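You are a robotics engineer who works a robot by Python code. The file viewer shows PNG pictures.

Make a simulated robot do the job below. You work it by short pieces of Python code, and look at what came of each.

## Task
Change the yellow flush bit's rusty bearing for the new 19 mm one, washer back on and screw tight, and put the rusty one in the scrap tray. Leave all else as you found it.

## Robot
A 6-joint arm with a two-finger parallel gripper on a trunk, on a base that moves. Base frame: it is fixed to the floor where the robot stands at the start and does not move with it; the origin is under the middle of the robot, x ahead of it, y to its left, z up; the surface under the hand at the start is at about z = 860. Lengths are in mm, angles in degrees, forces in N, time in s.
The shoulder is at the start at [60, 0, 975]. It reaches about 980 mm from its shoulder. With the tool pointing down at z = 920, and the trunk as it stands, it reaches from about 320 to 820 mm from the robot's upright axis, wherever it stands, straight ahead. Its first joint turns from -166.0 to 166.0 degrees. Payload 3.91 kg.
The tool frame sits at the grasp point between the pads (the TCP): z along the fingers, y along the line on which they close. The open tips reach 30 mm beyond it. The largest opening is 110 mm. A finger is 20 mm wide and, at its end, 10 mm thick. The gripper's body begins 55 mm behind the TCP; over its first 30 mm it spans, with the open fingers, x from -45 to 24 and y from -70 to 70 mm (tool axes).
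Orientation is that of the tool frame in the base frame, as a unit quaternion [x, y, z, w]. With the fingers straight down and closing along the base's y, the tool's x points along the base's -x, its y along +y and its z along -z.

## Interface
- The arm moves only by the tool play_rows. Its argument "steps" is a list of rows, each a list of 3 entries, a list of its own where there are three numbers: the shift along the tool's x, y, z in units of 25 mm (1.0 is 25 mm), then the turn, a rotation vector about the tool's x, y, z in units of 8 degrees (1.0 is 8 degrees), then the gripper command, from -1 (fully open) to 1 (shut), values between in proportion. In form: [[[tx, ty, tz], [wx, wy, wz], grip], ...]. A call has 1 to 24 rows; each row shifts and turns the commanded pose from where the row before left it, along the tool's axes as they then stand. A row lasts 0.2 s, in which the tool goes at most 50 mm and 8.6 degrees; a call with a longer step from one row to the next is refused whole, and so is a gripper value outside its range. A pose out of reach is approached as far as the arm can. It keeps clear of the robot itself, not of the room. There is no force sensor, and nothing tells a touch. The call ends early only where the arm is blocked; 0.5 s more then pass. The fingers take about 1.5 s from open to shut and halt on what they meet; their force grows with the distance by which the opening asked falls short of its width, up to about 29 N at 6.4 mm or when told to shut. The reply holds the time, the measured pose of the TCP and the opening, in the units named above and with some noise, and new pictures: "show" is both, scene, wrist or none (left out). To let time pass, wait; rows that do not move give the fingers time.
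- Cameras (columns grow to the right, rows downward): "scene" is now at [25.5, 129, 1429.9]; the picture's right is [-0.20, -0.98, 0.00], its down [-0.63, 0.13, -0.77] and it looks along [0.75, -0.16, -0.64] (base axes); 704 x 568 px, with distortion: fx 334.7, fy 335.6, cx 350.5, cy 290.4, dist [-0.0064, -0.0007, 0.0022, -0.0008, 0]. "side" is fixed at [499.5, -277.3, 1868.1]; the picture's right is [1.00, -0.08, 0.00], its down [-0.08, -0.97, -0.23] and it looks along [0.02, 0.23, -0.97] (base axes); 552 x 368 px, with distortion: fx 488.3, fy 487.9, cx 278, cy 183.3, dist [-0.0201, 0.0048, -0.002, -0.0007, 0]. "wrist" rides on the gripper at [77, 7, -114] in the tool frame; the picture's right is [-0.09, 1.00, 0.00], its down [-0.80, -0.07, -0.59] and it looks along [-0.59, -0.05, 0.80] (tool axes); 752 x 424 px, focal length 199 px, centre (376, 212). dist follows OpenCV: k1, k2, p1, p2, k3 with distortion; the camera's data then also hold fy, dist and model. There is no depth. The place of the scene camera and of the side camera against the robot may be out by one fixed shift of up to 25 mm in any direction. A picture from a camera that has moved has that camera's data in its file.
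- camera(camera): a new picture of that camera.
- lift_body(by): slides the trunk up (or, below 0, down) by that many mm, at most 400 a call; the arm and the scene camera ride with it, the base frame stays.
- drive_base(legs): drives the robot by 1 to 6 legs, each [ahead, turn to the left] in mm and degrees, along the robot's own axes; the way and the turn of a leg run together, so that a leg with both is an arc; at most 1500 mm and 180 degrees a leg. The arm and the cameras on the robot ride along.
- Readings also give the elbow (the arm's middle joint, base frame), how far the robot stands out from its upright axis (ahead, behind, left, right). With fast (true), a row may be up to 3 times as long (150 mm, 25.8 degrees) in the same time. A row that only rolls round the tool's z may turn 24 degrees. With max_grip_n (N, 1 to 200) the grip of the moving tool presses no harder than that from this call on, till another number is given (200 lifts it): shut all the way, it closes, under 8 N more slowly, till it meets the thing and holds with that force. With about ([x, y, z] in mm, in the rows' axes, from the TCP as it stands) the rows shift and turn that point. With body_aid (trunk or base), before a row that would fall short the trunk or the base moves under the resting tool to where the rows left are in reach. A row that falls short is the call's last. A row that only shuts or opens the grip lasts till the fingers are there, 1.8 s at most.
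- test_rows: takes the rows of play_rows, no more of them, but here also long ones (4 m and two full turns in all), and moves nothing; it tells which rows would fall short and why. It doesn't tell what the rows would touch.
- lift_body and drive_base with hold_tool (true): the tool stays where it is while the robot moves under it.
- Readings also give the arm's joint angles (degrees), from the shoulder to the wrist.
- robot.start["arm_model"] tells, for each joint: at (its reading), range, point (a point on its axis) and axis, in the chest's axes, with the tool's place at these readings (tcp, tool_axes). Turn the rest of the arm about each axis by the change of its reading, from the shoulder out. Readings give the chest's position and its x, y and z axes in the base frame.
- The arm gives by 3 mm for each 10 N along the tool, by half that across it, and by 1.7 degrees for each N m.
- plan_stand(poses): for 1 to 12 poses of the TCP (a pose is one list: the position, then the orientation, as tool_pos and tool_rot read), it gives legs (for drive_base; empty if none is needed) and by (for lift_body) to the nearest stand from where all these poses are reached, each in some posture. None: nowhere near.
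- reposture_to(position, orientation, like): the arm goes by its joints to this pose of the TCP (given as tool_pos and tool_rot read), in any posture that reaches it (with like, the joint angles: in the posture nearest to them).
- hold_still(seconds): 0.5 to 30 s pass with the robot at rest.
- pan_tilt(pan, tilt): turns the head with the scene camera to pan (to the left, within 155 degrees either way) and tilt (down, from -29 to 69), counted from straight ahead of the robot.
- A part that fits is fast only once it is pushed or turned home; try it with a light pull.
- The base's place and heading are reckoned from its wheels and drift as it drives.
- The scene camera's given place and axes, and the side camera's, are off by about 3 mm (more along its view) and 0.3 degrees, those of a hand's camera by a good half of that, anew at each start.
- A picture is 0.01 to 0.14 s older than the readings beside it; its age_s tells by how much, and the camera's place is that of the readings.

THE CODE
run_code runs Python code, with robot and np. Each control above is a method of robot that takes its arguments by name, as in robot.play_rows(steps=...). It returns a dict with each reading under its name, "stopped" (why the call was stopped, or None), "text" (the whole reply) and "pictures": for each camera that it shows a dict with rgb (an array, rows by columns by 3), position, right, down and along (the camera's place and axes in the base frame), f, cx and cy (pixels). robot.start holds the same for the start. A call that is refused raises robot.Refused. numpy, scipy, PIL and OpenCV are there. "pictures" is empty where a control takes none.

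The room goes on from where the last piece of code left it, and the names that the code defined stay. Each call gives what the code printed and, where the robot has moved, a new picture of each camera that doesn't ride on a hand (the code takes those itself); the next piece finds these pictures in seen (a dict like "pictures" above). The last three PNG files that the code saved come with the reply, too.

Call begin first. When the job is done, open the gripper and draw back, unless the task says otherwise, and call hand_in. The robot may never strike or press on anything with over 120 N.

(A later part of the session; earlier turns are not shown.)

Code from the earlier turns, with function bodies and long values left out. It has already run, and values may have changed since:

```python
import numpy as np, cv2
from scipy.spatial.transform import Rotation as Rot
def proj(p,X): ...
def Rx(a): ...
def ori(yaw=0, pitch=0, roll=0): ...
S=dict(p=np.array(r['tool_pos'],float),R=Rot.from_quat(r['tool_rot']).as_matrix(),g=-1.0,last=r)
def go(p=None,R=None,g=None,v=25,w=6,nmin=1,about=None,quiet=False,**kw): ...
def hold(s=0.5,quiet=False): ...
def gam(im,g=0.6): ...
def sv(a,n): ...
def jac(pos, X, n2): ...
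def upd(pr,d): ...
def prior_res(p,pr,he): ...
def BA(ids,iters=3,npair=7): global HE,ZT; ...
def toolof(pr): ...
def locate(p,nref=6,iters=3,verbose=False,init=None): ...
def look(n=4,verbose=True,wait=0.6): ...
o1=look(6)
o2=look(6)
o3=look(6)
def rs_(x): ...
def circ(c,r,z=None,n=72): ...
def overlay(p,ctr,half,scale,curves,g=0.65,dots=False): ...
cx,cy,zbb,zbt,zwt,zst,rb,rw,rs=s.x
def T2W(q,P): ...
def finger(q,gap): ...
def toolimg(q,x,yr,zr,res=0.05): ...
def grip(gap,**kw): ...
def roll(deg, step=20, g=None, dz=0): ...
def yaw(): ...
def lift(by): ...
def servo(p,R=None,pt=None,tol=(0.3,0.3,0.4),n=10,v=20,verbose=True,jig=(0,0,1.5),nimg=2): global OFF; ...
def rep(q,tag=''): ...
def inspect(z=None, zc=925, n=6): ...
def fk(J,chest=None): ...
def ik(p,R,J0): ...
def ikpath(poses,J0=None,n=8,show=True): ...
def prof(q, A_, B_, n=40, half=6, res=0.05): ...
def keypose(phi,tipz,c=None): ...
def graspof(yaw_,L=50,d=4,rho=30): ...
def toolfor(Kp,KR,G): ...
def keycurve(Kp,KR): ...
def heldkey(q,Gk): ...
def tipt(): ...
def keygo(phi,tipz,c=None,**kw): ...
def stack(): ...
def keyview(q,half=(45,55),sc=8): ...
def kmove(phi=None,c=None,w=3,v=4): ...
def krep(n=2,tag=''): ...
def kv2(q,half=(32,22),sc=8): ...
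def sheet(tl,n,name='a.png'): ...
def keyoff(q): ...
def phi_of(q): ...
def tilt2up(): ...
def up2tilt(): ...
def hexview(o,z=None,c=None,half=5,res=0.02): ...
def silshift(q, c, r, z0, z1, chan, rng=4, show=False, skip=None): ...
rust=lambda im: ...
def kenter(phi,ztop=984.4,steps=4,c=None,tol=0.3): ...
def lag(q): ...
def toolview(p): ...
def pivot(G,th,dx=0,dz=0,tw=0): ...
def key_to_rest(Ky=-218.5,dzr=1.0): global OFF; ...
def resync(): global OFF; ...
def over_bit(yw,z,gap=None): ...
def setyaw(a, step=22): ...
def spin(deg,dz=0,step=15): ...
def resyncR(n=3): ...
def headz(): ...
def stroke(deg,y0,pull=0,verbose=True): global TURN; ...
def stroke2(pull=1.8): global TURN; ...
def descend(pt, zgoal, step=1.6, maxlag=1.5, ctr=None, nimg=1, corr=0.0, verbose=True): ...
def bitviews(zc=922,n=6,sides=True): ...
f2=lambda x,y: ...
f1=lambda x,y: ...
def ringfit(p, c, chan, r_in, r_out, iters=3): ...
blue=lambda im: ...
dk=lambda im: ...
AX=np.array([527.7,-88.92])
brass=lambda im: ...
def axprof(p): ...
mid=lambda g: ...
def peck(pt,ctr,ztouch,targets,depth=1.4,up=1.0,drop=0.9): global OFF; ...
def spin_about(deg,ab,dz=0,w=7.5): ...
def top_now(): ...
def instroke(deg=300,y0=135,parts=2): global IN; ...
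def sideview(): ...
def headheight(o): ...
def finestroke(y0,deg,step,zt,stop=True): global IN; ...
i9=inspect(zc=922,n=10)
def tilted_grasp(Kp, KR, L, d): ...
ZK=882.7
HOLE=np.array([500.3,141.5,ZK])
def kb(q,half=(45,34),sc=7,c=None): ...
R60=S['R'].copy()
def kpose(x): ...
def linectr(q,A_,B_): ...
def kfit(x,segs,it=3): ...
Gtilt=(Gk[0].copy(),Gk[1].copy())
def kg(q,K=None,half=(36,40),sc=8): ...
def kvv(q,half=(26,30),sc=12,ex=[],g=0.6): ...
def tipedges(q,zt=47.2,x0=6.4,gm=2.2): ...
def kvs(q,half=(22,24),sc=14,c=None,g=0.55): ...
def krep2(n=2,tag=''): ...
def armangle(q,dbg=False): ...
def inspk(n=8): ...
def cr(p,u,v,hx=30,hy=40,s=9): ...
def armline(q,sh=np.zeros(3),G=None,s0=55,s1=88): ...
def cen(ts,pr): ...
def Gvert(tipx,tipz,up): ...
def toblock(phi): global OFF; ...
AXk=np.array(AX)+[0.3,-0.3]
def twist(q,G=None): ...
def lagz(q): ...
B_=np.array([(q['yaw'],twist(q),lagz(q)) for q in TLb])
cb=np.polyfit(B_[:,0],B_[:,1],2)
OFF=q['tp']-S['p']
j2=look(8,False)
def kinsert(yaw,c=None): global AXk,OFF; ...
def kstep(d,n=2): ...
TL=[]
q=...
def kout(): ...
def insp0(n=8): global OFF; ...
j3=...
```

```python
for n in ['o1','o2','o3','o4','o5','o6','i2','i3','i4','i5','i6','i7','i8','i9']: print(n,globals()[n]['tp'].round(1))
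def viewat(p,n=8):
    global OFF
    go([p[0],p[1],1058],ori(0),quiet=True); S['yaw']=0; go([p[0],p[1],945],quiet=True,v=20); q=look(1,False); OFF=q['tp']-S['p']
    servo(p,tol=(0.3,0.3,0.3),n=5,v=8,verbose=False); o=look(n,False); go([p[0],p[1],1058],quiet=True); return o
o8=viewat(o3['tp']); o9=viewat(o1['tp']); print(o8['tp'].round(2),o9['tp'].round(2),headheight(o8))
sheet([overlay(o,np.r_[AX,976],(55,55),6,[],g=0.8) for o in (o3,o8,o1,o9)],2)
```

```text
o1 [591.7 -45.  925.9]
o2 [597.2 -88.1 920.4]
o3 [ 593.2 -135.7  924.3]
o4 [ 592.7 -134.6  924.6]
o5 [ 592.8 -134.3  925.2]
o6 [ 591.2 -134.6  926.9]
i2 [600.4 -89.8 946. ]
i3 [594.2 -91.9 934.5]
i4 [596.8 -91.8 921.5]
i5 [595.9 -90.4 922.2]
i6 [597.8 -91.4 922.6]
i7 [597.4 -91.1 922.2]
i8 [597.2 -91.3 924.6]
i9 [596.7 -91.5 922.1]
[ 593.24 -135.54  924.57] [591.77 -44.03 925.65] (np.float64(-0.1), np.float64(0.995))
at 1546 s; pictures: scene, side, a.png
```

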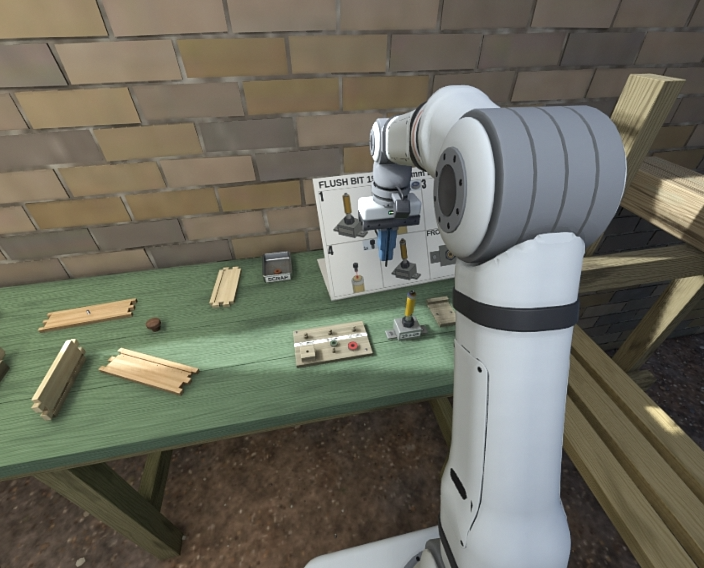

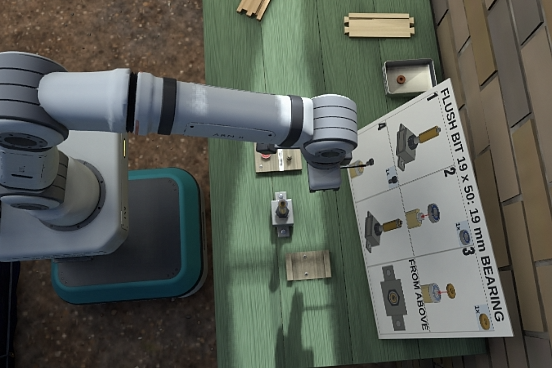

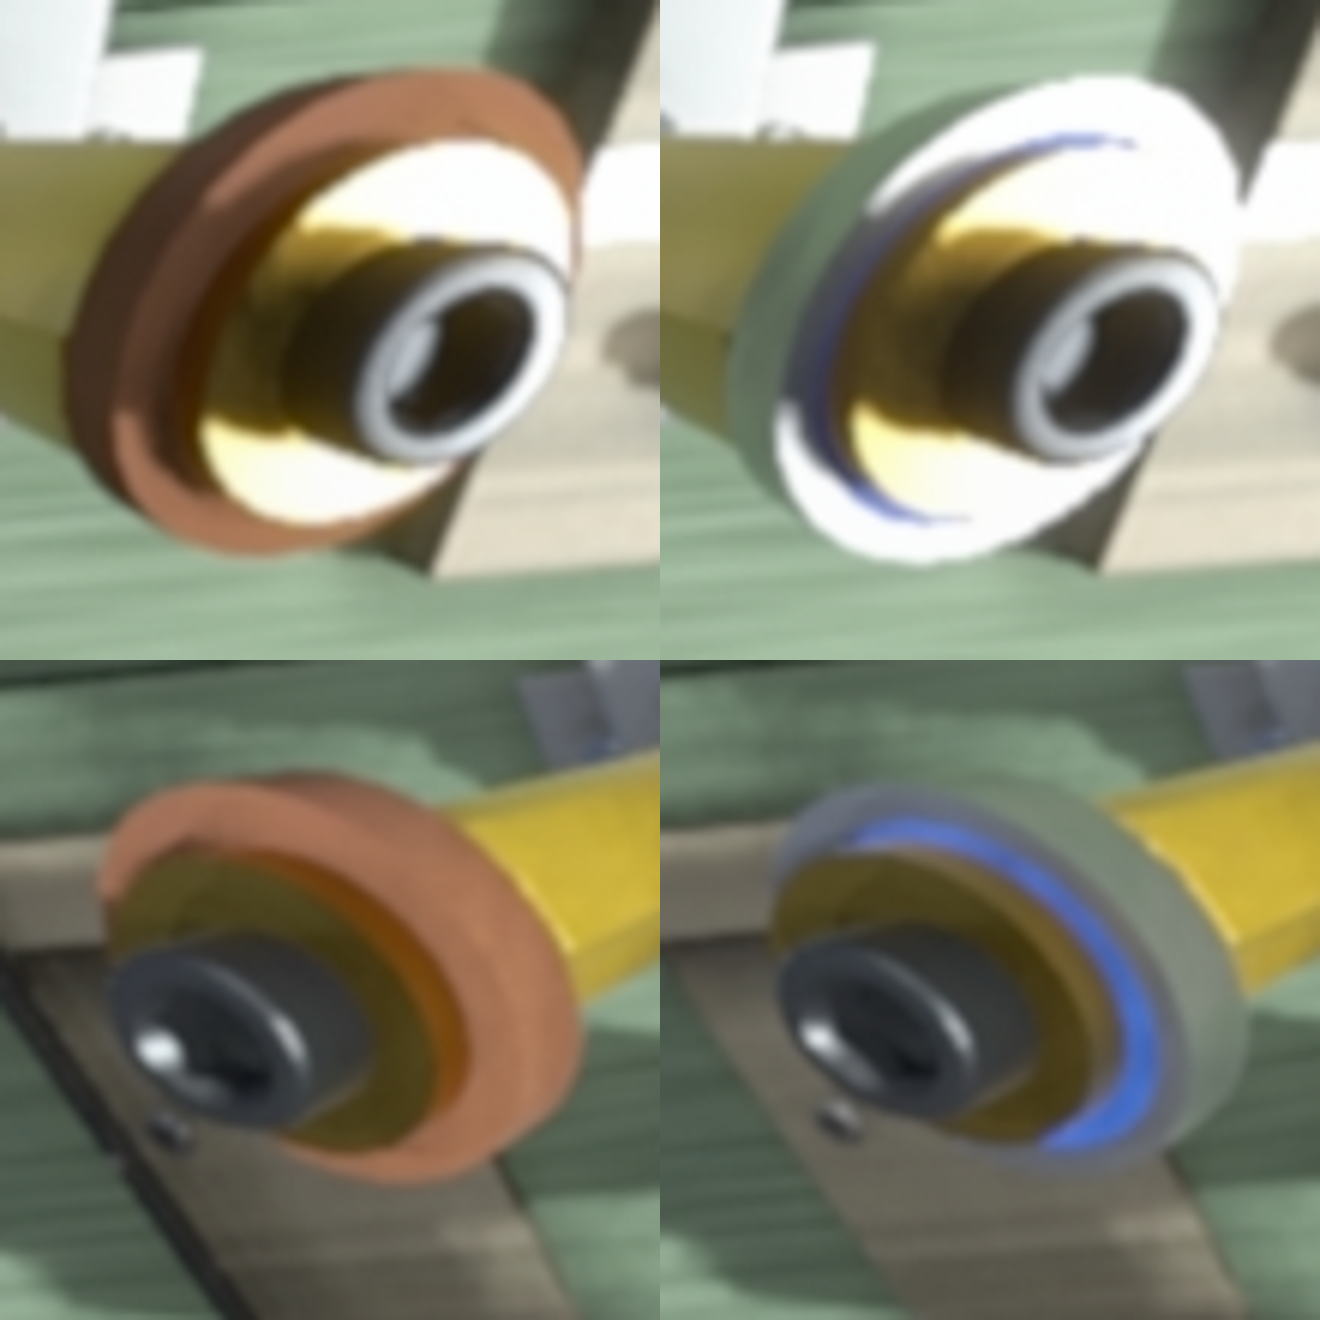

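```python
import matplotlib
def flank(o,r=3.85,span=45):
    d=o['position'][:2]-AX; a0=np.arctan2(d[1],d[0]); an=a0+np.radians(np.linspace(-span,span,60)); zs=np.arange(966,990,0.02)
    P=np.stack([AX[0]+r*np.cos(an)[None]+0*zs[:,None],AX[1]+r*np.sin(an)[None]+0*zs[:,None],zs[:,None]+0*an[None]],-1)
    uv=proj(o,P.reshape(-1,3)).reshape(len(zs),len(an),2).astype(np.float32); im=cv2.remap(o['rgb'].astype(np.float32),uv[...,0],uv[...,1],cv2.INTER_CUBIC); return zs,im
def shiftof(a,b,zs,z0,z1,ch):
    pa=cv2.GaussianBlur(ch(a).mean(1)[None],(0,0),5)[0]; pb=cv2.GaussianBlur(ch(b).mean(1)[None],(0,0),5)[0]; ga,gb=np.gradient(pa),np.gradient(pb)
    m=np.where((zs>z0)&(zs<z1))[0]; ks=np.arange(-40,41); sc=[np.corrcoef(ga[m],gb[m+k])[0,1] for k in ks]; return round(ks[np.argmax(sc)]*0.02,2),round(max(sc),2)
lum=lambda im:im.mean(2); yel=lambda im:im[...,0]+im[...,1]-1.5*im[...,2]
for ref,lst in (('o3',['o4','o5','o6','o7','o8']),('o1',['o9'])):
    zs,a=flank(globals()[ref])
    for n in lst:
        zs,b=flank(globals()[n]); print(ref,n,'rim',shiftof(a,b,zs,983,986.2,lum),'foot',shiftof(a,b,zs,978.3,981.3,yel))
sv(np.hstack([np.clip(gam(np.clip(flank(globals()[n])[1],0,255).astype(np.uint8),0.6),0,255)[::-1].repeat(3,1) for n in ('o3','o6','o7','o8','o1','o9')]),'a.png')
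```

```text
Traceback (most recent call last):
  File "code136", line 1, in <module>
    import matplotlib
ModuleNotFoundError: No module named 'matplotlib'
at 1546 s; pictures: none, as the robot has not moved
```

```python
def flank(o,r=3.85,span=45):
    d=o['position'][:2]-AX; a0=np.arctan2(d[1],d[0]); an=a0+np.radians(np.linspace(-span,span,60)); zs=np.arange(966,990,0.02)
    P=np.stack([AX[0]+r*np.cos(an)[None]+0*zs[:,None],AX[1]+r*np.sin(an)[None]+0*zs[:,None],zs[:,None]+0*an[None]],-1)
    uv=proj(o,P.reshape(-1,3)).reshape(len(zs),len(an),2).astype(np.float32); im=cv2.remap(o['rgb'].astype(np.float32),uv[...,0],uv[...,1],cv2.INTER_CUBIC); return zs,im
def shiftof(a,b,zs,z0,z1,ch):
    pa=cv2.GaussianBlur(ch(a).mean(1)[None],(0,0),5)[0]; pb=cv2.GaussianBlur(ch(b).mean(1)[None],(0,0),5)[0]; ga,gb=np.gradient(pa),np.gradient(pb)
    m=np.where((zs>z0)&(zs<z1))[0]; ks=np.arange(-70,71); sc=[np.corrcoef(ga[m],gb[m+k])[0,1] for k in ks]; return round(float(ks[np.argmax(sc)]*0.02),2),round(float(max(sc)),2)
lum_=lambda im:im.mean(2); yel_=lambda im:im[...,0]+im[...,1]-1.5*im[...,2]
for ref,lst in (('o3',['o4','o5','o6','o7','o8']),('o1',['o9'])):
    zs,a=flank(globals()[ref])
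    for n in lst:
        zs,b=flank(globals()[n]); print(ref,n,'rim',shiftof(a,b,zs,983,986.2,lum_),'foot',shiftof(a,b,zs,978.3,981.3,yel_))
sv(np.hstack([gam(np.clip(flank(globals()[n])[1],0,255).astype(np.uint8),0.6)[::-1].repeat(3,1) for n in ('o3','o6','o7','o8','o1','o9')]),'a.png')
```

```text
o3 o4 rim (0.82, 1.0) foot (0.68, 1.0)
o3 o5 rim (1.2, 1.0) foot (0.98, 0.99)
o3 o6 rim (-0.32, 1.0) foot (-0.3, 1.0)
o3 o7 rim (-0.2, 1.0) foot (-0.4, 1.0)
o3 o8 rim (-0.12, 1.0) foot (-0.08, 1.0)
o1 o9 rim (-0.4, 1.0) foot (-0.38, 1.0)
at 1546 s; pictures: a.png
```

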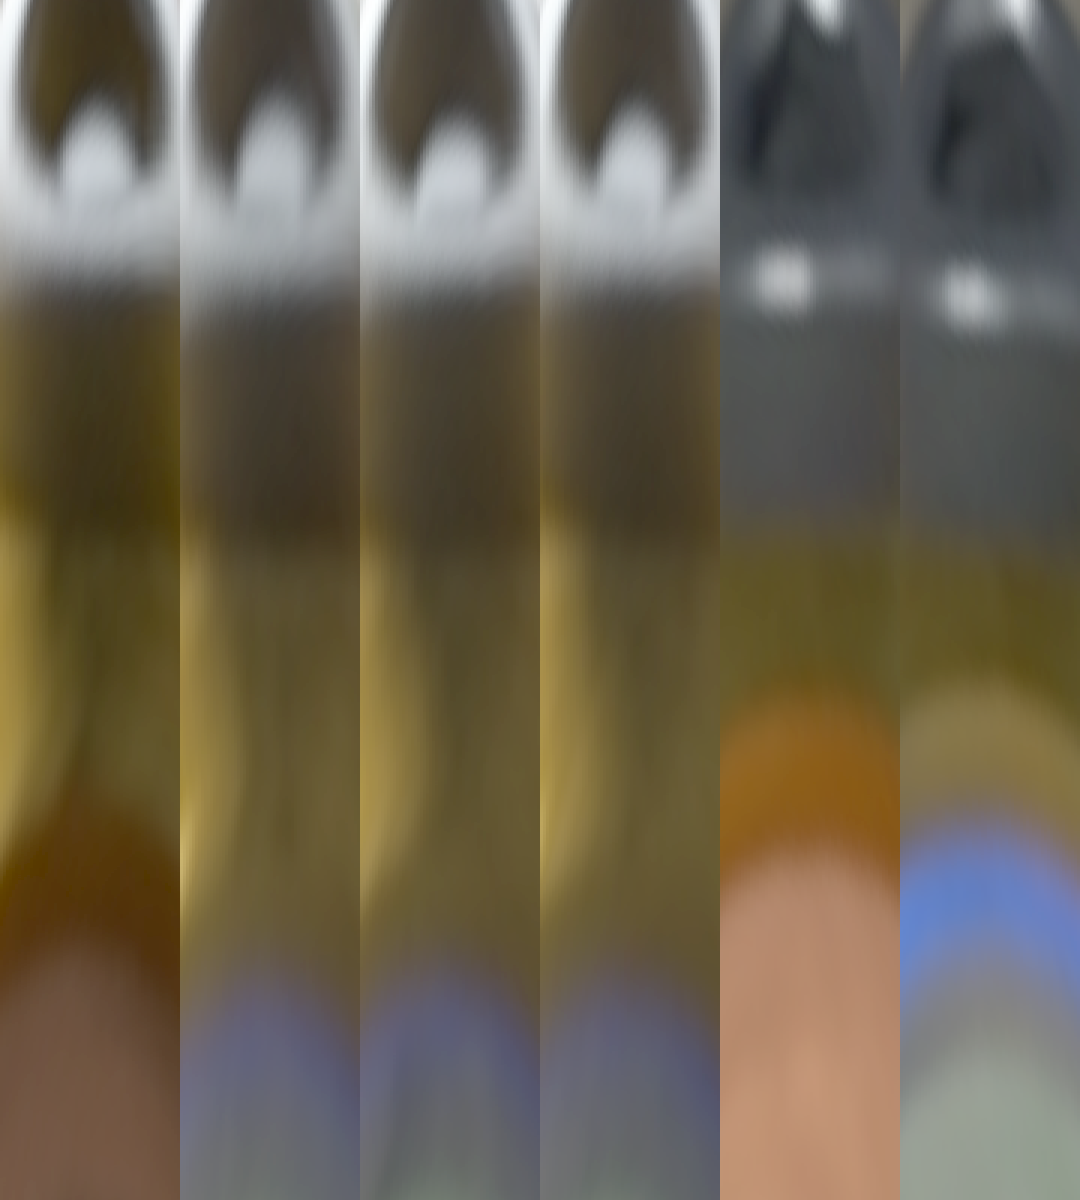

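```python
ys_=B_[1:,0][::-1]; bs_=np.convolve(np.r_[B_[1,1],B_[1:,1],B_[-1,1]],[.25,.5,.25],'valid')[::-1]
def kstep(d,n=2):
    spin_about(d,tipt(),w=2); q=look(n,False,0.5); t=T2W(q,tipt())[0]; q['tip']=t; q['yaw']=np.degrees(np.arctan2(-q['tR'][1,0],-q['tR'][0,0]))
    q['side']=robot.camera(camera='side')['pictures']['side']; TL.append(q); q['tw']=twist(q)-np.interp(q['yaw'],ys_,bs_)
    print(f"yaw {S['yaw']:.0f} twist {q['tw']:.2f} lag {lagz(q)-0.2:.2f} gap {q['gap']} tip",(t-[AXk[0],AXk[1],0]).round(2),'rot',np.degrees(Rot.from_matrix(q['tR']@q['cR'].T).as_rotvec())[:2].round(2)); return q
go([540,-88,1062],ori(31),quiet=True); q=kinsert(31); TL=[]
if q['tip'][2]<981.7:
    for i in range(23):
        q=kstep(-5)
        if lagz(q)>1.05 or q['gap']>4.0 or q['tip'][2]>982.0 or q['tw']>3.2: break
```

```text
servo 3 err [-0.1   0.14 -0.34] off [-0.26 -1.23  2.68] rot [-0.14 -0.28  0.2 ] sd [0.12 0.13 0.08] gap 3.4
 yaw cmd 31.0 seen 31.21 J7 -41.5 tip [  1.07  -0.03 983.99] lag [ 1.18 -0.17  0.14] gap 3.4 rot [-0.13 -0.27  0.21]
 yaw cmd 31.0 seen 31.20 J7 -41.4 tip [  0.05   0.01 982.68] lag [ 0.16 -0.13  0.23] gap 3.4 rot [-0.19 -0.24  0.2 ]
 yaw cmd 31.0 seen 31.17 J7 -41.4 tip [  0.3    0.05 981.87] lag [ 0.4  -0.09  0.82] gap 3.4 rot [-0.15 -0.07  0.17]
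at 1557 s; pictures: scene, side
```

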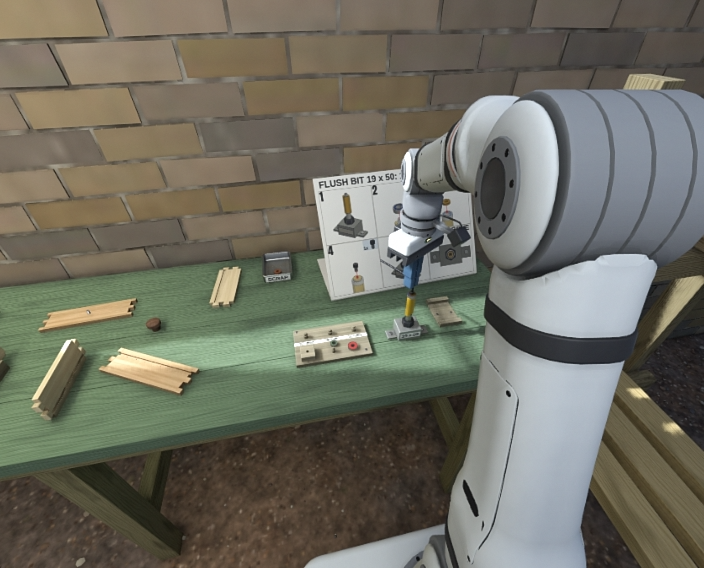

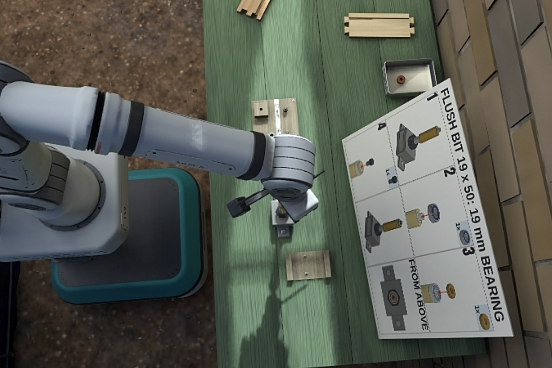

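```python
go(S['p']+[0,0,-1.2],quiet=True,v=2); q=krep2(); TL=[]
if q['tip'][2]<981.7:
    for i in range(23):
        q=kstep(-5)
        if lagz(q)>1.05 or q['gap']>4.0 or q['tip'][2]>982.0 or q['tw']>3.2: break
```

```text
yaw cmd 31.0 seen 31.20 J7 -41.2 tip [  0.18   0.01 981.08] lag [ 0.28 -0.13  1.23] gap 3.4 rot [-0.38 -0.25  0.2 ]
yaw 26 twist -0.09 lag 0.08 gap 3.4 tip [  0.08  -0.09 981.08] rot [-0.25 -0.17]
yaw 21 twist 0.05 lag 0.06 gap 3.4 tip [  0.16  -0.11 981.09] rot [-0.13  0.17]
yaw 16 twist 1.52 lag 0.35 gap 3.4 tip [  0.44  -0.15 981.11] rot [-0.31  0.04]
yaw 11 twist 1.30 lag 0.63 gap 3.4 tip [  0.47  -0.09 981.05] rot [-0.17 -0.27]
yaw 6 twist 1.40 lag 0.40 gap 3.4 tip [  0.48  -0.26 980.99] rot [-0.4  -0.38]
yaw 1 twist 1.50 lag 0.29 gap 3.4 tip [  0.65  -0.21 981.05] rot [-0.12 -0.46]
yaw -4 twist 1.63 lag 0.34 gap 3.4 tip [  0.4   -0.22 980.91] rot [-0.28 -0.41]
yaw -9 twist 1.87 lag 0.65 gap 3.3 tip [  0.59  -0.35 980.94] rot [-0.36 -0.26]
yaw -14 twist 1.62 lag 0.46 gap 3.6 tip [  0.53  -0.13 980.99] rot [-0.1  -0.31]
yaw -19 twist 3.36 lag 0.77 gap 3.7 tip [  0.67  -0.22 980.8 ] rot [-0.32 -0.31]
at 1571 s; pictures: scene, side
```

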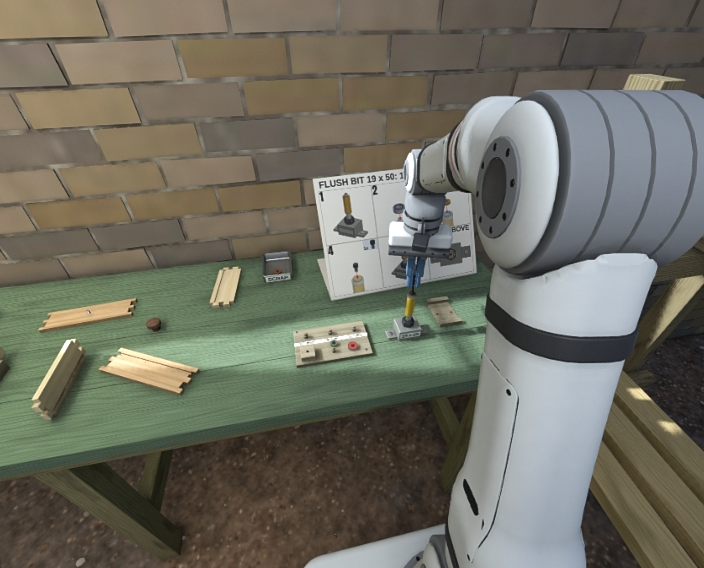

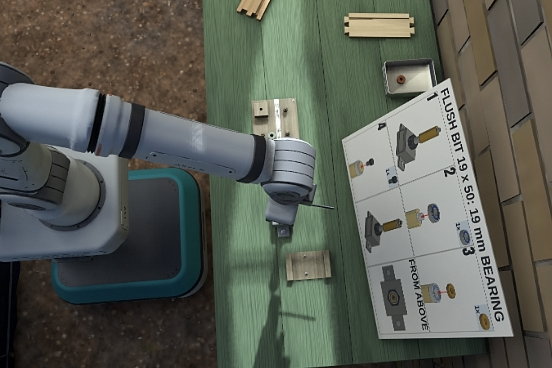

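```python
for i in range(2):
    q=kstep(-2.5,3)
    if lagz(q)>1.6 or q['gap']>4.6: break
sv(kvs(q),'a.png')
```

```text
yaw -22 twist 5.24 lag 0.92 gap 4.6 tip [  0.76   0.22 980.71] rot [-0.32 -0.23]
yaw -24 twist 7.45 lag 0.94 gap 5.0 tip [  0.72   0.54 980.54] rot [-0.32 -0.06]
at 1573 s; pictures: scene, side, a.png
```

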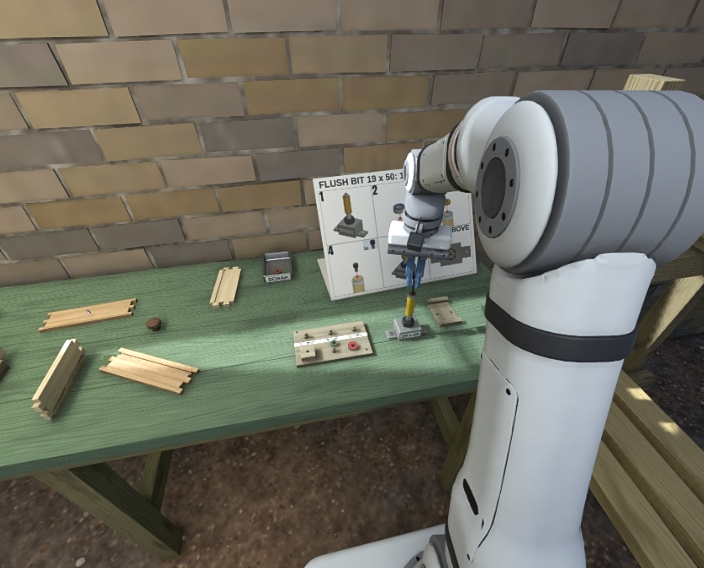

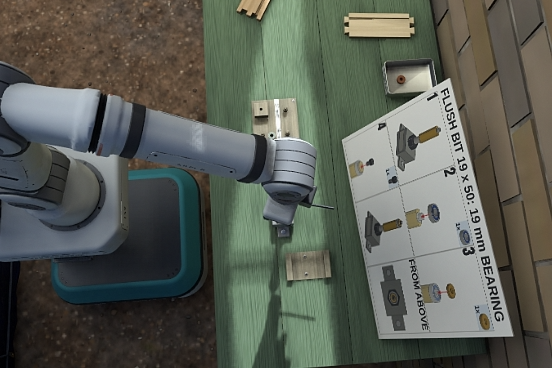

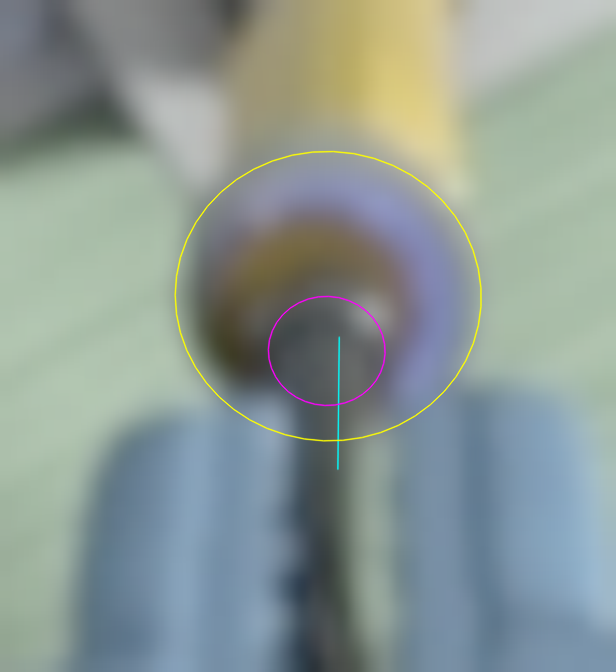

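```python
for d in (4,4,4,4,4): q=kstep(d)
ok=True
for i in range(6):
    go(S['p']+[0,0,1.6],quiet=True,v=2); q=krep2(1)
    if q['tip'][2]-(S['p']+S['R']@tipt()+OFF)[2]<-1.8: print('STUCK'); ok=False; break
if ok:
    j4=insp0(); sheet([hexview(o) for o in (o2,j3,j4)],3); print(tipedges(j4,zt=46.35),tipedges(j4,zt=46.35,gm=1))
```

```text
yaw -20 twist 4.14 lag 0.77 gap 4.3 tip [  0.29   0.07 980.42] rot [-0.42  0.04]
yaw -16 twist 1.49 lag 0.43 gap 3.3 tip [  0.32  -0.13 980.5 ] rot [-0.05 -0.  ]
yaw -12 twist 0.42 lag -0.26 gap 3.1 tip [  0.2   -0.27 980.43] rot [-0.05  0.03]
yaw -8 twist 0.37 lag -0.00 gap 3.1 tip [  0.22  -0.27 980.39] rot [-0.01  0.06]
yaw -4 twist 0.04 lag -0.04 gap 3.1 tip [  0.19  -0.36 980.38] rot [-0.02 -0.27]
 yaw cmd -4.0 seen -3.84 J7 -7.0 tip [  0.39  -0.47 981.17] lag [ 0.5  -0.61 -0.27] gap 3.1 rot [-0.03 -0.27  0.16]
 yaw cmd -4.0 seen -3.84 J7 -7.0 tip [  0.51  -0.49 982.37] lag [ 0.61 -0.63 -0.68] gap 3.1 rot [-0.01 -0.2   0.16]
 yaw cmd -4.0 seen -3.84 J7 -7.0 tip [ -0.55  -0.15 984.04] lag [-0.45 -0.28 -0.61] gap 3.1 rot [-0.02 -0.32  0.16]
 yaw cmd -4.0 seen -3.84 J7 -7.0 tip [  0.58  -0.29 985.84] lag [ 0.68 -0.43 -0.4 ] gap 3.1 rot [-0.04 -0.29  0.16]
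 yaw cmd -4.0 seen -3.84 J7 -7.1 tip [  0.53  -1.37 987.61] lag [ 0.64 -1.51 -0.24] gap 3.1 rot [-0.03 -0.28  0.16]
 yaw cmd -4.0 seen -3.84 J7 -7.1 tip [  0.64  -1.43 988.36] lag [ 0.74 -1.57 -1.09] gap 3.1 rot [-0.01 -0.29  0.16]
(np.float64(-2.05), np.float64(2.0), np.float64(-0.03), np.float64(4.05), np.float64(7.85)) (np.float64(-1.55), np.float64(1.75), np.float64(0.1), np.float64(3.3), np.float64(7.55))
at 1591 s; pictures: scene, side, a.png
```

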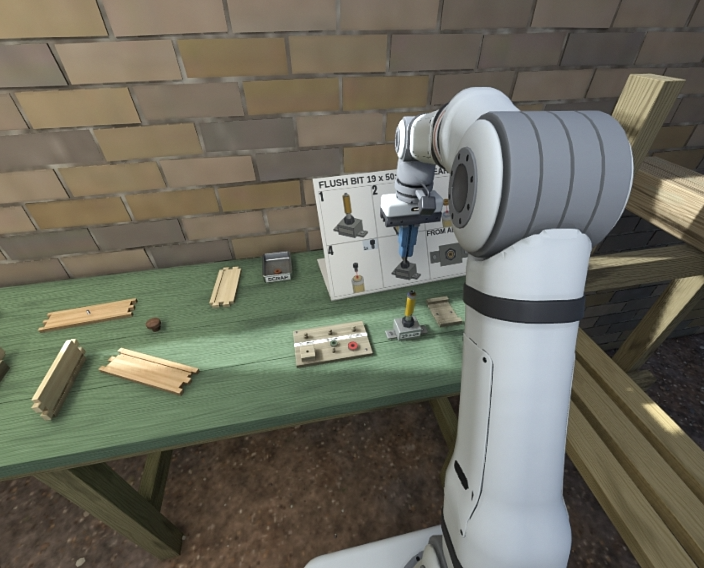

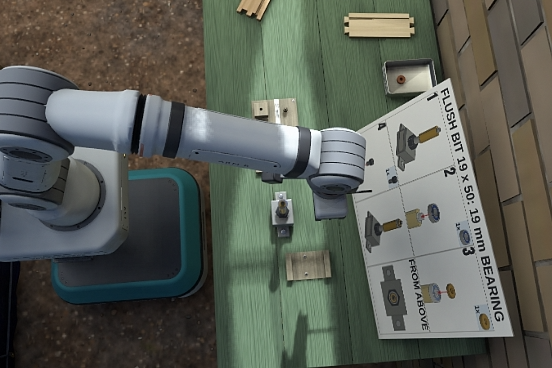

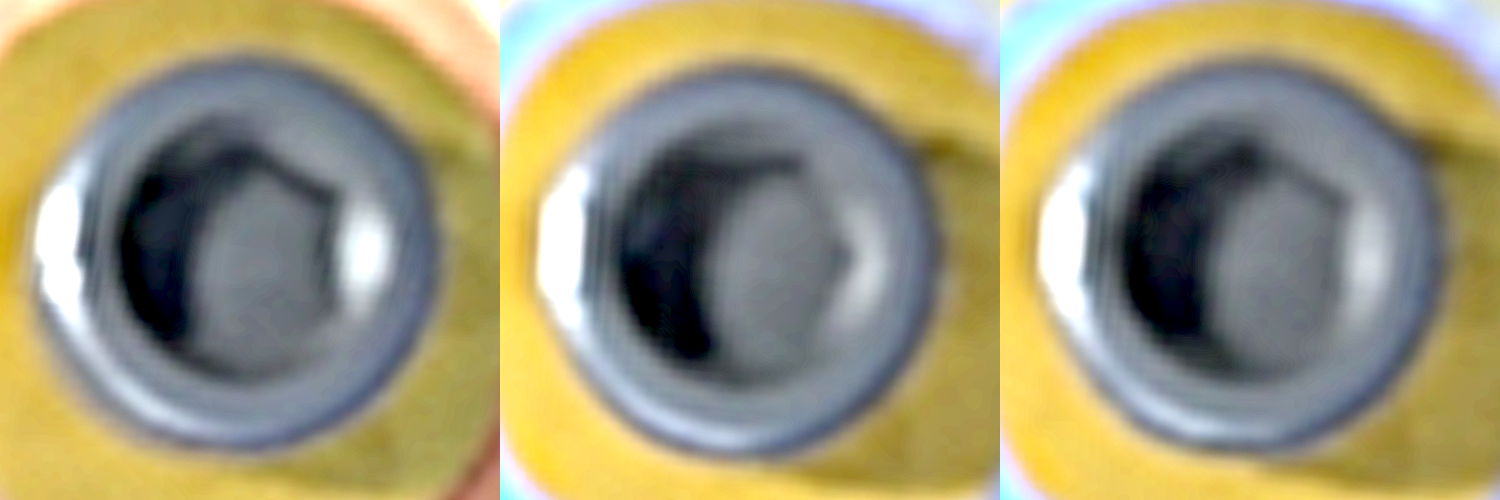

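```python
Gk=Gvert(6.0,45.75,0)
go([540,-60,1090],ori(20),quiet=True); go([490,20,1090],ori(60),quiet=True); go([470,100,1090],ori(90),quiet=True); S['yaw']=90
HOLE0=HOLE.copy(); HOLE=HOLE0+[-0.05,-0.4,0]
toblock(179)
ok,q=peck(tipt(),HOLE,882.6,[(0,0),(0,0.4),(-0.5,0),(0.5,0.2),(0,-0.5),(-0.5,0.5),(1,0)],depth=1.8)
print(ok)
if ok:
    OFF=T2W(q,tipt())[0]-(S['p']+S['R']@tipt()); out=descend(tipt(),ZK-15,step=1.6,maxlag=1.0,nimg=1,ctr=HOLE)
HOLE=HOLE0
```

```text
servo 1 err [0.15 0.17 0.29] off [ 0.05 -1.8   2.93] rot [ 0.01 -0.28 -0.16] sd [0.09 0.1  0.07] gap 3.1
servo 8 err [-0.24 -0.05  0.44] off [ 0.69 -1.25  3.35] rot [-0.01 -0.27 -0.15] sd [0.08 0.09 0.07] gap 3.1
(0, 0) -> [0.03 0.02] z 882.5 gap 3.1
(0, 0.4) -> [-0.32  0.38] z 880.56 gap 3.1
True
  pt [ -0.22  -0.44 879.34] lag [ 0.11 -0.06  0.38] gap 3.1 rot [-0.03 -0.29 -0.13]
  pt [ -0.06   0.08 877.33] lag [ 0.27  0.46 -0.03] gap 3.1 rot [-0.02 -0.26 -0.14]
  pt [ -0.05   0.18 875.38] lag [ 0.28  0.56 -0.38] gap 3.1 rot [-0.03 -0.24 -0.13]
  pt [ -0.03   0.66 874.32] lag [0.29 1.04 0.16] gap 3.1 rot [-0.   -0.24 -0.13]
  pt [ -0.03   0.68 872.74] lag [0.3  1.05 0.19] gap 3.1 rot [-0.02 -0.21 -0.13]
  pt [ -0.6    0.78 871.1 ] lag [-0.27  1.16  0.14] gap 3.1 rot [ 0.02 -0.19 -0.16]
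  pt [ -0.3    0.74 869.55] lag [0.03 1.12 0.2 ] gap 3.1 rot [-0.01 -0.27 -0.14]
  pt [ -0.3    0.72 869.52] lag [0.03 1.1  1.77] gap 3.1 rot [ 0.01 -0.29 -0.15]
at 1634 s; pictures: scene, side, a.png
```

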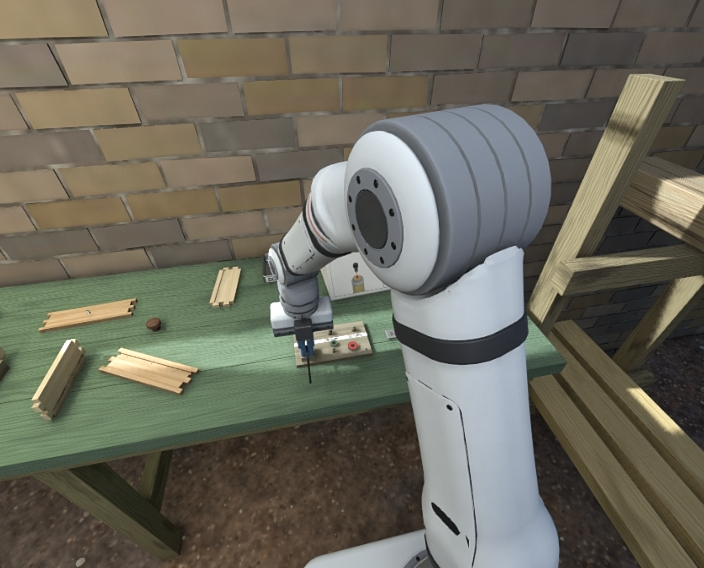

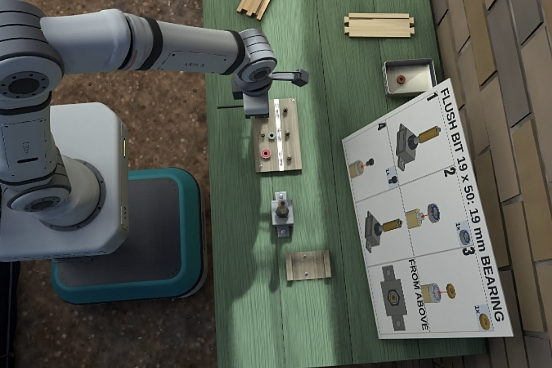

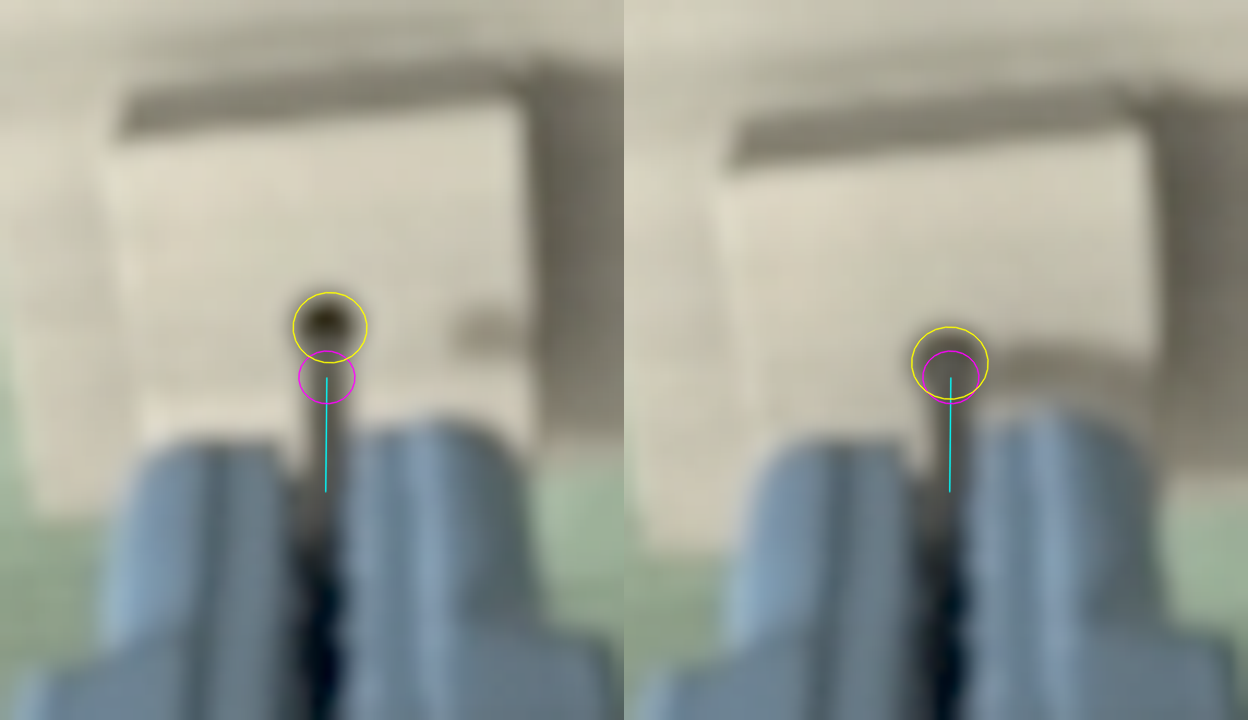

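```python
go(S['p']+[0,0,1.6],quiet=True,v=3); print(grip(6.5)); hold(0.5,True); print(grip(12))
go(S['p']+[0,0,12],quiet=True,v=5); go(S['p']+[0,0,20],quiet=True,v=12); KW=[look(3,False)]
go([490,141,985],quiet=True); go([465,185,985],ori(90),quiet=True); S['yaw']=90; go([465,185,915],quiet=True,v=15); KW.append(look(3,False)); go([465,185,985],quiet=True,v=20)
go([420,143,1000],ori(179),quiet=True); S['yaw']=179; go([420,143,948],quiet=True,v=15); KW.append(look(3,False)); go([420,143,1000],quiet=True)
go([440,170,1030],Rx(-25)@ori(180),quiet=True); go([420,200,1020],R60,quiet=True); go([420,200,941],quiet=True,v=15); KW.append(look(3,False))
go([476,200,941],quiet=True,v=15); KW.append(look(3,False))
x0=np.array([497.3,141.3,902.7,-1,-6,0.])
sheet([overlay(q,np.r_[HOLE[0]-42,HOLE[1],ZK+15],(80,80),4,[keycurve(*kpose(x0))[0],circ(HOLE,2.75,ZK,24)],g=0.7) for q in KW[1:]],2)
```

```text
7.0
11.9
at 1660 s; pictures: scene, side, a.png
```

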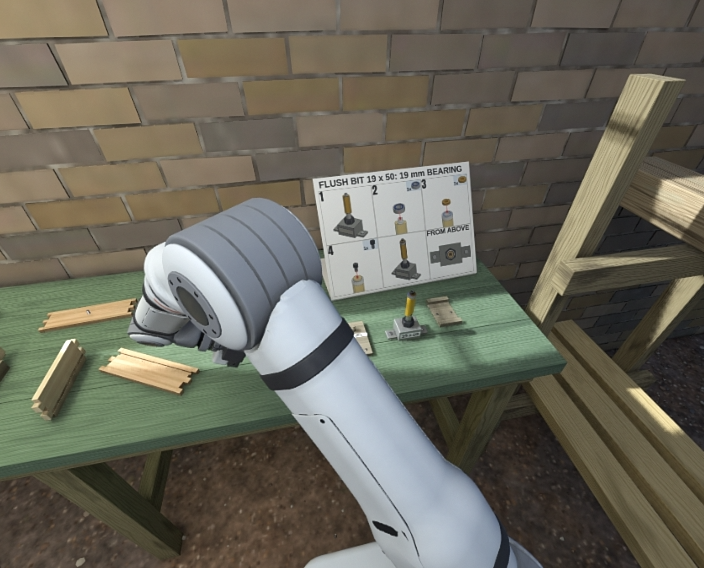

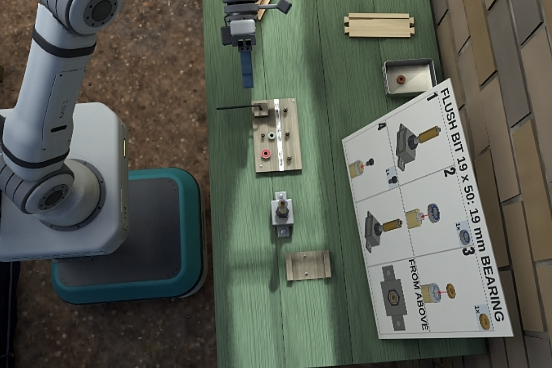

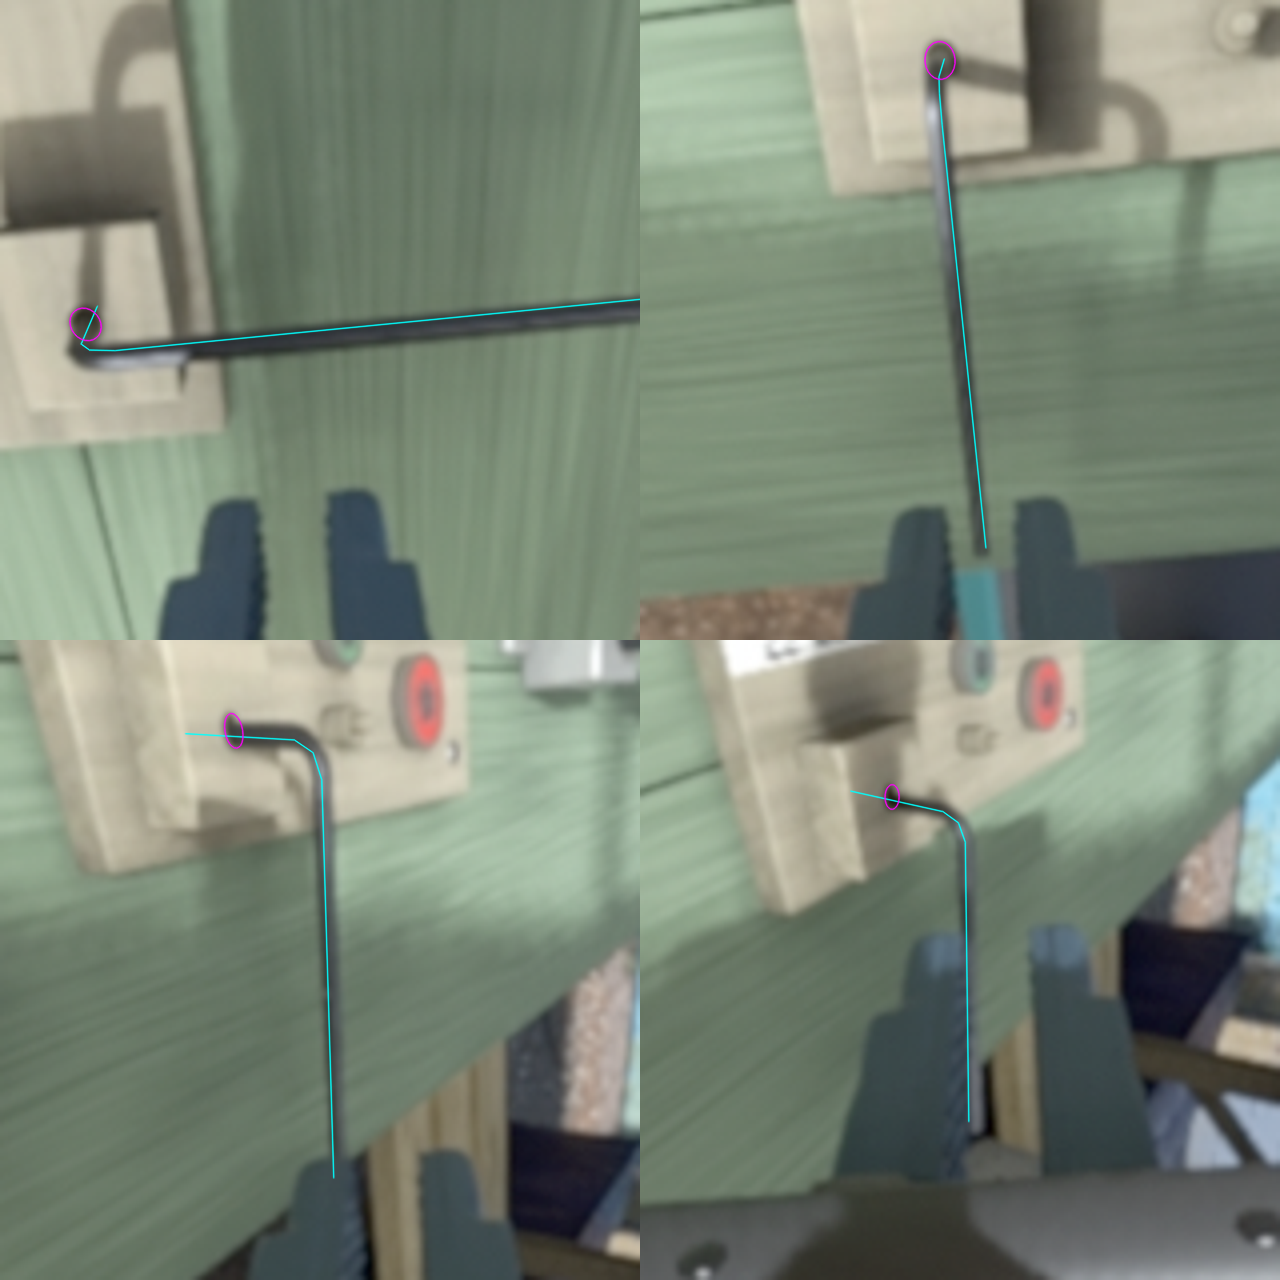

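```python
segs=[]
for q,rng in ((KW[4],(14,24)),(KW[3],(26,40,55,70)),(KW[2],(26,40,55,70)),(KW[1],(26,40,55,70,80))):
    for a in rng: segs.append((q,[a,0,0],[a+8,0,0]))
for q in (KW[3],KW[4]): segs.append((q,[0,9,0],[0,15,0]))
xk=kfit(x0+[0.5,0.8,0,0,1,-1],segs)
Kp,KR=kpose(xk); Gk=(np.array([24.0,0.4,25.3]),Gtilt[1].copy()); pg,Rg=toolfor(Kp,KR,Gk); print(pg.round(1))
ikpath([(pg-Rg[:,2]*30,Rg),(pg,Rg)])
low=[(pg+Rg@np.array([x,y,z])).round(1) for x in (-10,10) for y in (-16,16) for z in (30,)]; print('finger corners',low)
print('body',[(pg+Rg@np.array([x,y,z])).round(0) for x in (-45,24) for y in (-70,70) for z in (-55,)])
go(pg-Rg[:,2]*30,Rg,quiet=True,v=10,w=3); q=look(2,False); OFF=q['tp']-S['p']
q=servo(pg-Rg[:,2]*12,Rg,tol=(0.6,0.5,0.5),v=6,n=5); sv(kg(q,half=(45,50),sc=7),'a.png')
```

```text
[497.97 142.02 903.12  -1.16  -4.75  -0.95]
[ 0.05 -0.   -0.    0.03 -0.12  0.1  -0.05 -0.1  -0.1  -0.05  0.07  0.05  0.05  0.05  0.05  0.02 -0.08 -0.07  0.02]
[4.  3.1 3.8 3.5 3.7 3.2 3.8 3.6 3.6 3.5 3.7 3.9 3.9 3.9 3.9 4.  3.2]
[473.5 164.8 913. ]
[473. 191. 928.] J [ -42.   37.    0.  100.  -42.   92. -115.] min|J6| 92 maxstep 1  wrist [ 468.  370. 1027.] elbow [ 262.  183. 1274.]
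[473. 165. 913.] J [ -40.   37.    0.  104.  -43.   88. -114.] min|J6| 88 maxstep 0  wrist [ 468.  344. 1012.] elbow [ 268.  175. 1275.]
finger corners [array([465.5, 146.4, 883.8]), array([463. , 131. , 911.7]), array([485.4, 146.1, 885.4]), array([482.9, 130.6, 913.3])]
body [array([433., 248., 875.]), array([422., 180., 997.]), array([502., 246., 881.]), array([ 490.,  179., 1003.])]
servo 0 err [0.2  0.01 0.2 ] off [ 1.19 -0.3   2.05] rot [-0.14  0.1   0.06] sd [0.08 0.12 0.09] gap 11.9
at 1663 s; pictures: scene, side, a.png
```

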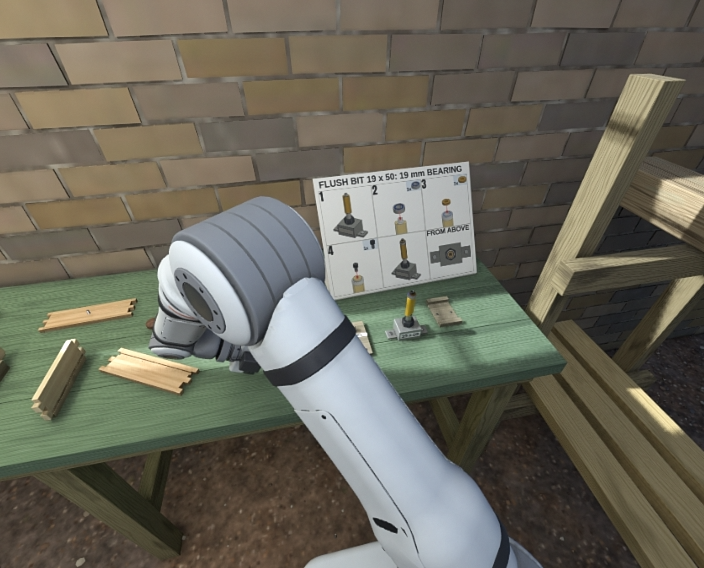

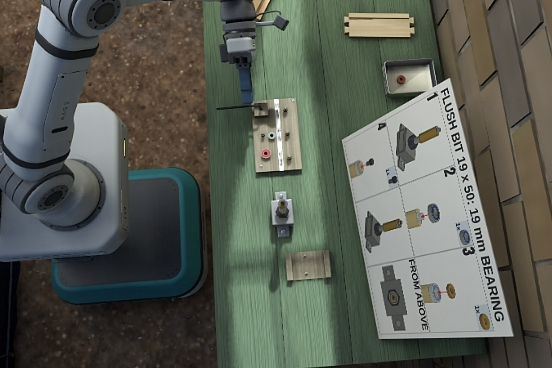

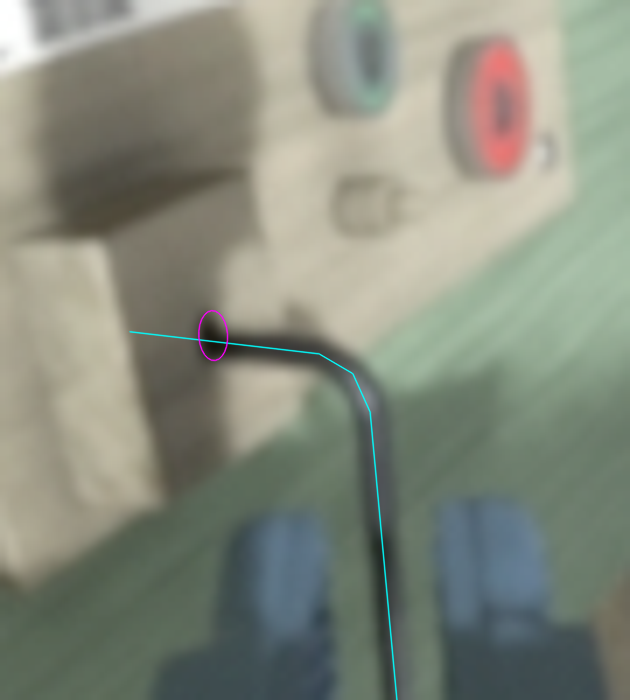

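```python
q=servo(pg,Rg,tol=(0.6,0.4,0.4),v=4,n=6,jig=-Rg[:,2]*1.6); a=kg(q,half=(45,50),sc=5)
print(grip(0,max_grip_n=200)); q=look(3,False); rep(q); b=kg(q,half=(45,50),sc=5)
Gk=(np.array([(q['tR'].T@(Kp-q['tp']))[0],0.4,(q['tR'].T@(Kp-q['tp']))[2]]),Gtilt[1].copy()); print(Gk[0])
up=-KR[:,1]; OFF=q['tp']-S['p']; ok=True
for i in range(6):
    go(S['p']+up*3+([0.4,0,0] if i==0 else np.zeros(3)),quiet=True,v=3); q=look(1,False,0.5); lg=q['tp']-S['p']-OFF; print(T2W(q,tipt())[0].round(2),lg.round(2),q['gap'])
    if lg[2]<-2: ok=False; print('STUCK'); break
sheet([a,b,kg(q,heldkey(q,Gk),half=(45,50),sc=5)],3)
```

```text
servo 1 err [-0.55  0.13 -0.29] off [ 1.14 -0.14  2.59] rot [-0.07  0.27  0.06] sd [0.08 0.11 0.1 ] gap 11.9
3.4
 tool [473.06 164.86 912.81] -cmd [ 0.95 -0.07  2.61] rot-cmd [-0.16  0.21  0.04] gap 3.4 t 1667.3
[24.45269184  0.4        25.25650384]
[500.53 141.53 872.83] [-0.28  0.01 -0.22] 3.4
[500.29 141.44 875.84] [-0.23 -0.17 -0.15] 3.4
[500.46 141.39 878.58] [ 0.19 -0.33 -0.37] 3.4
[499.84 141.45 881.69] [-0.18 -0.28 -0.28] 3.4
[499.93 141.63 884.51] [ 0.06 -0.13 -0.52] 3.4
[500.07 141.69 887.28] [ 0.48 -0.1  -0.73] 3.4
at 1674 s; pictures: scene, side, a.png
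```

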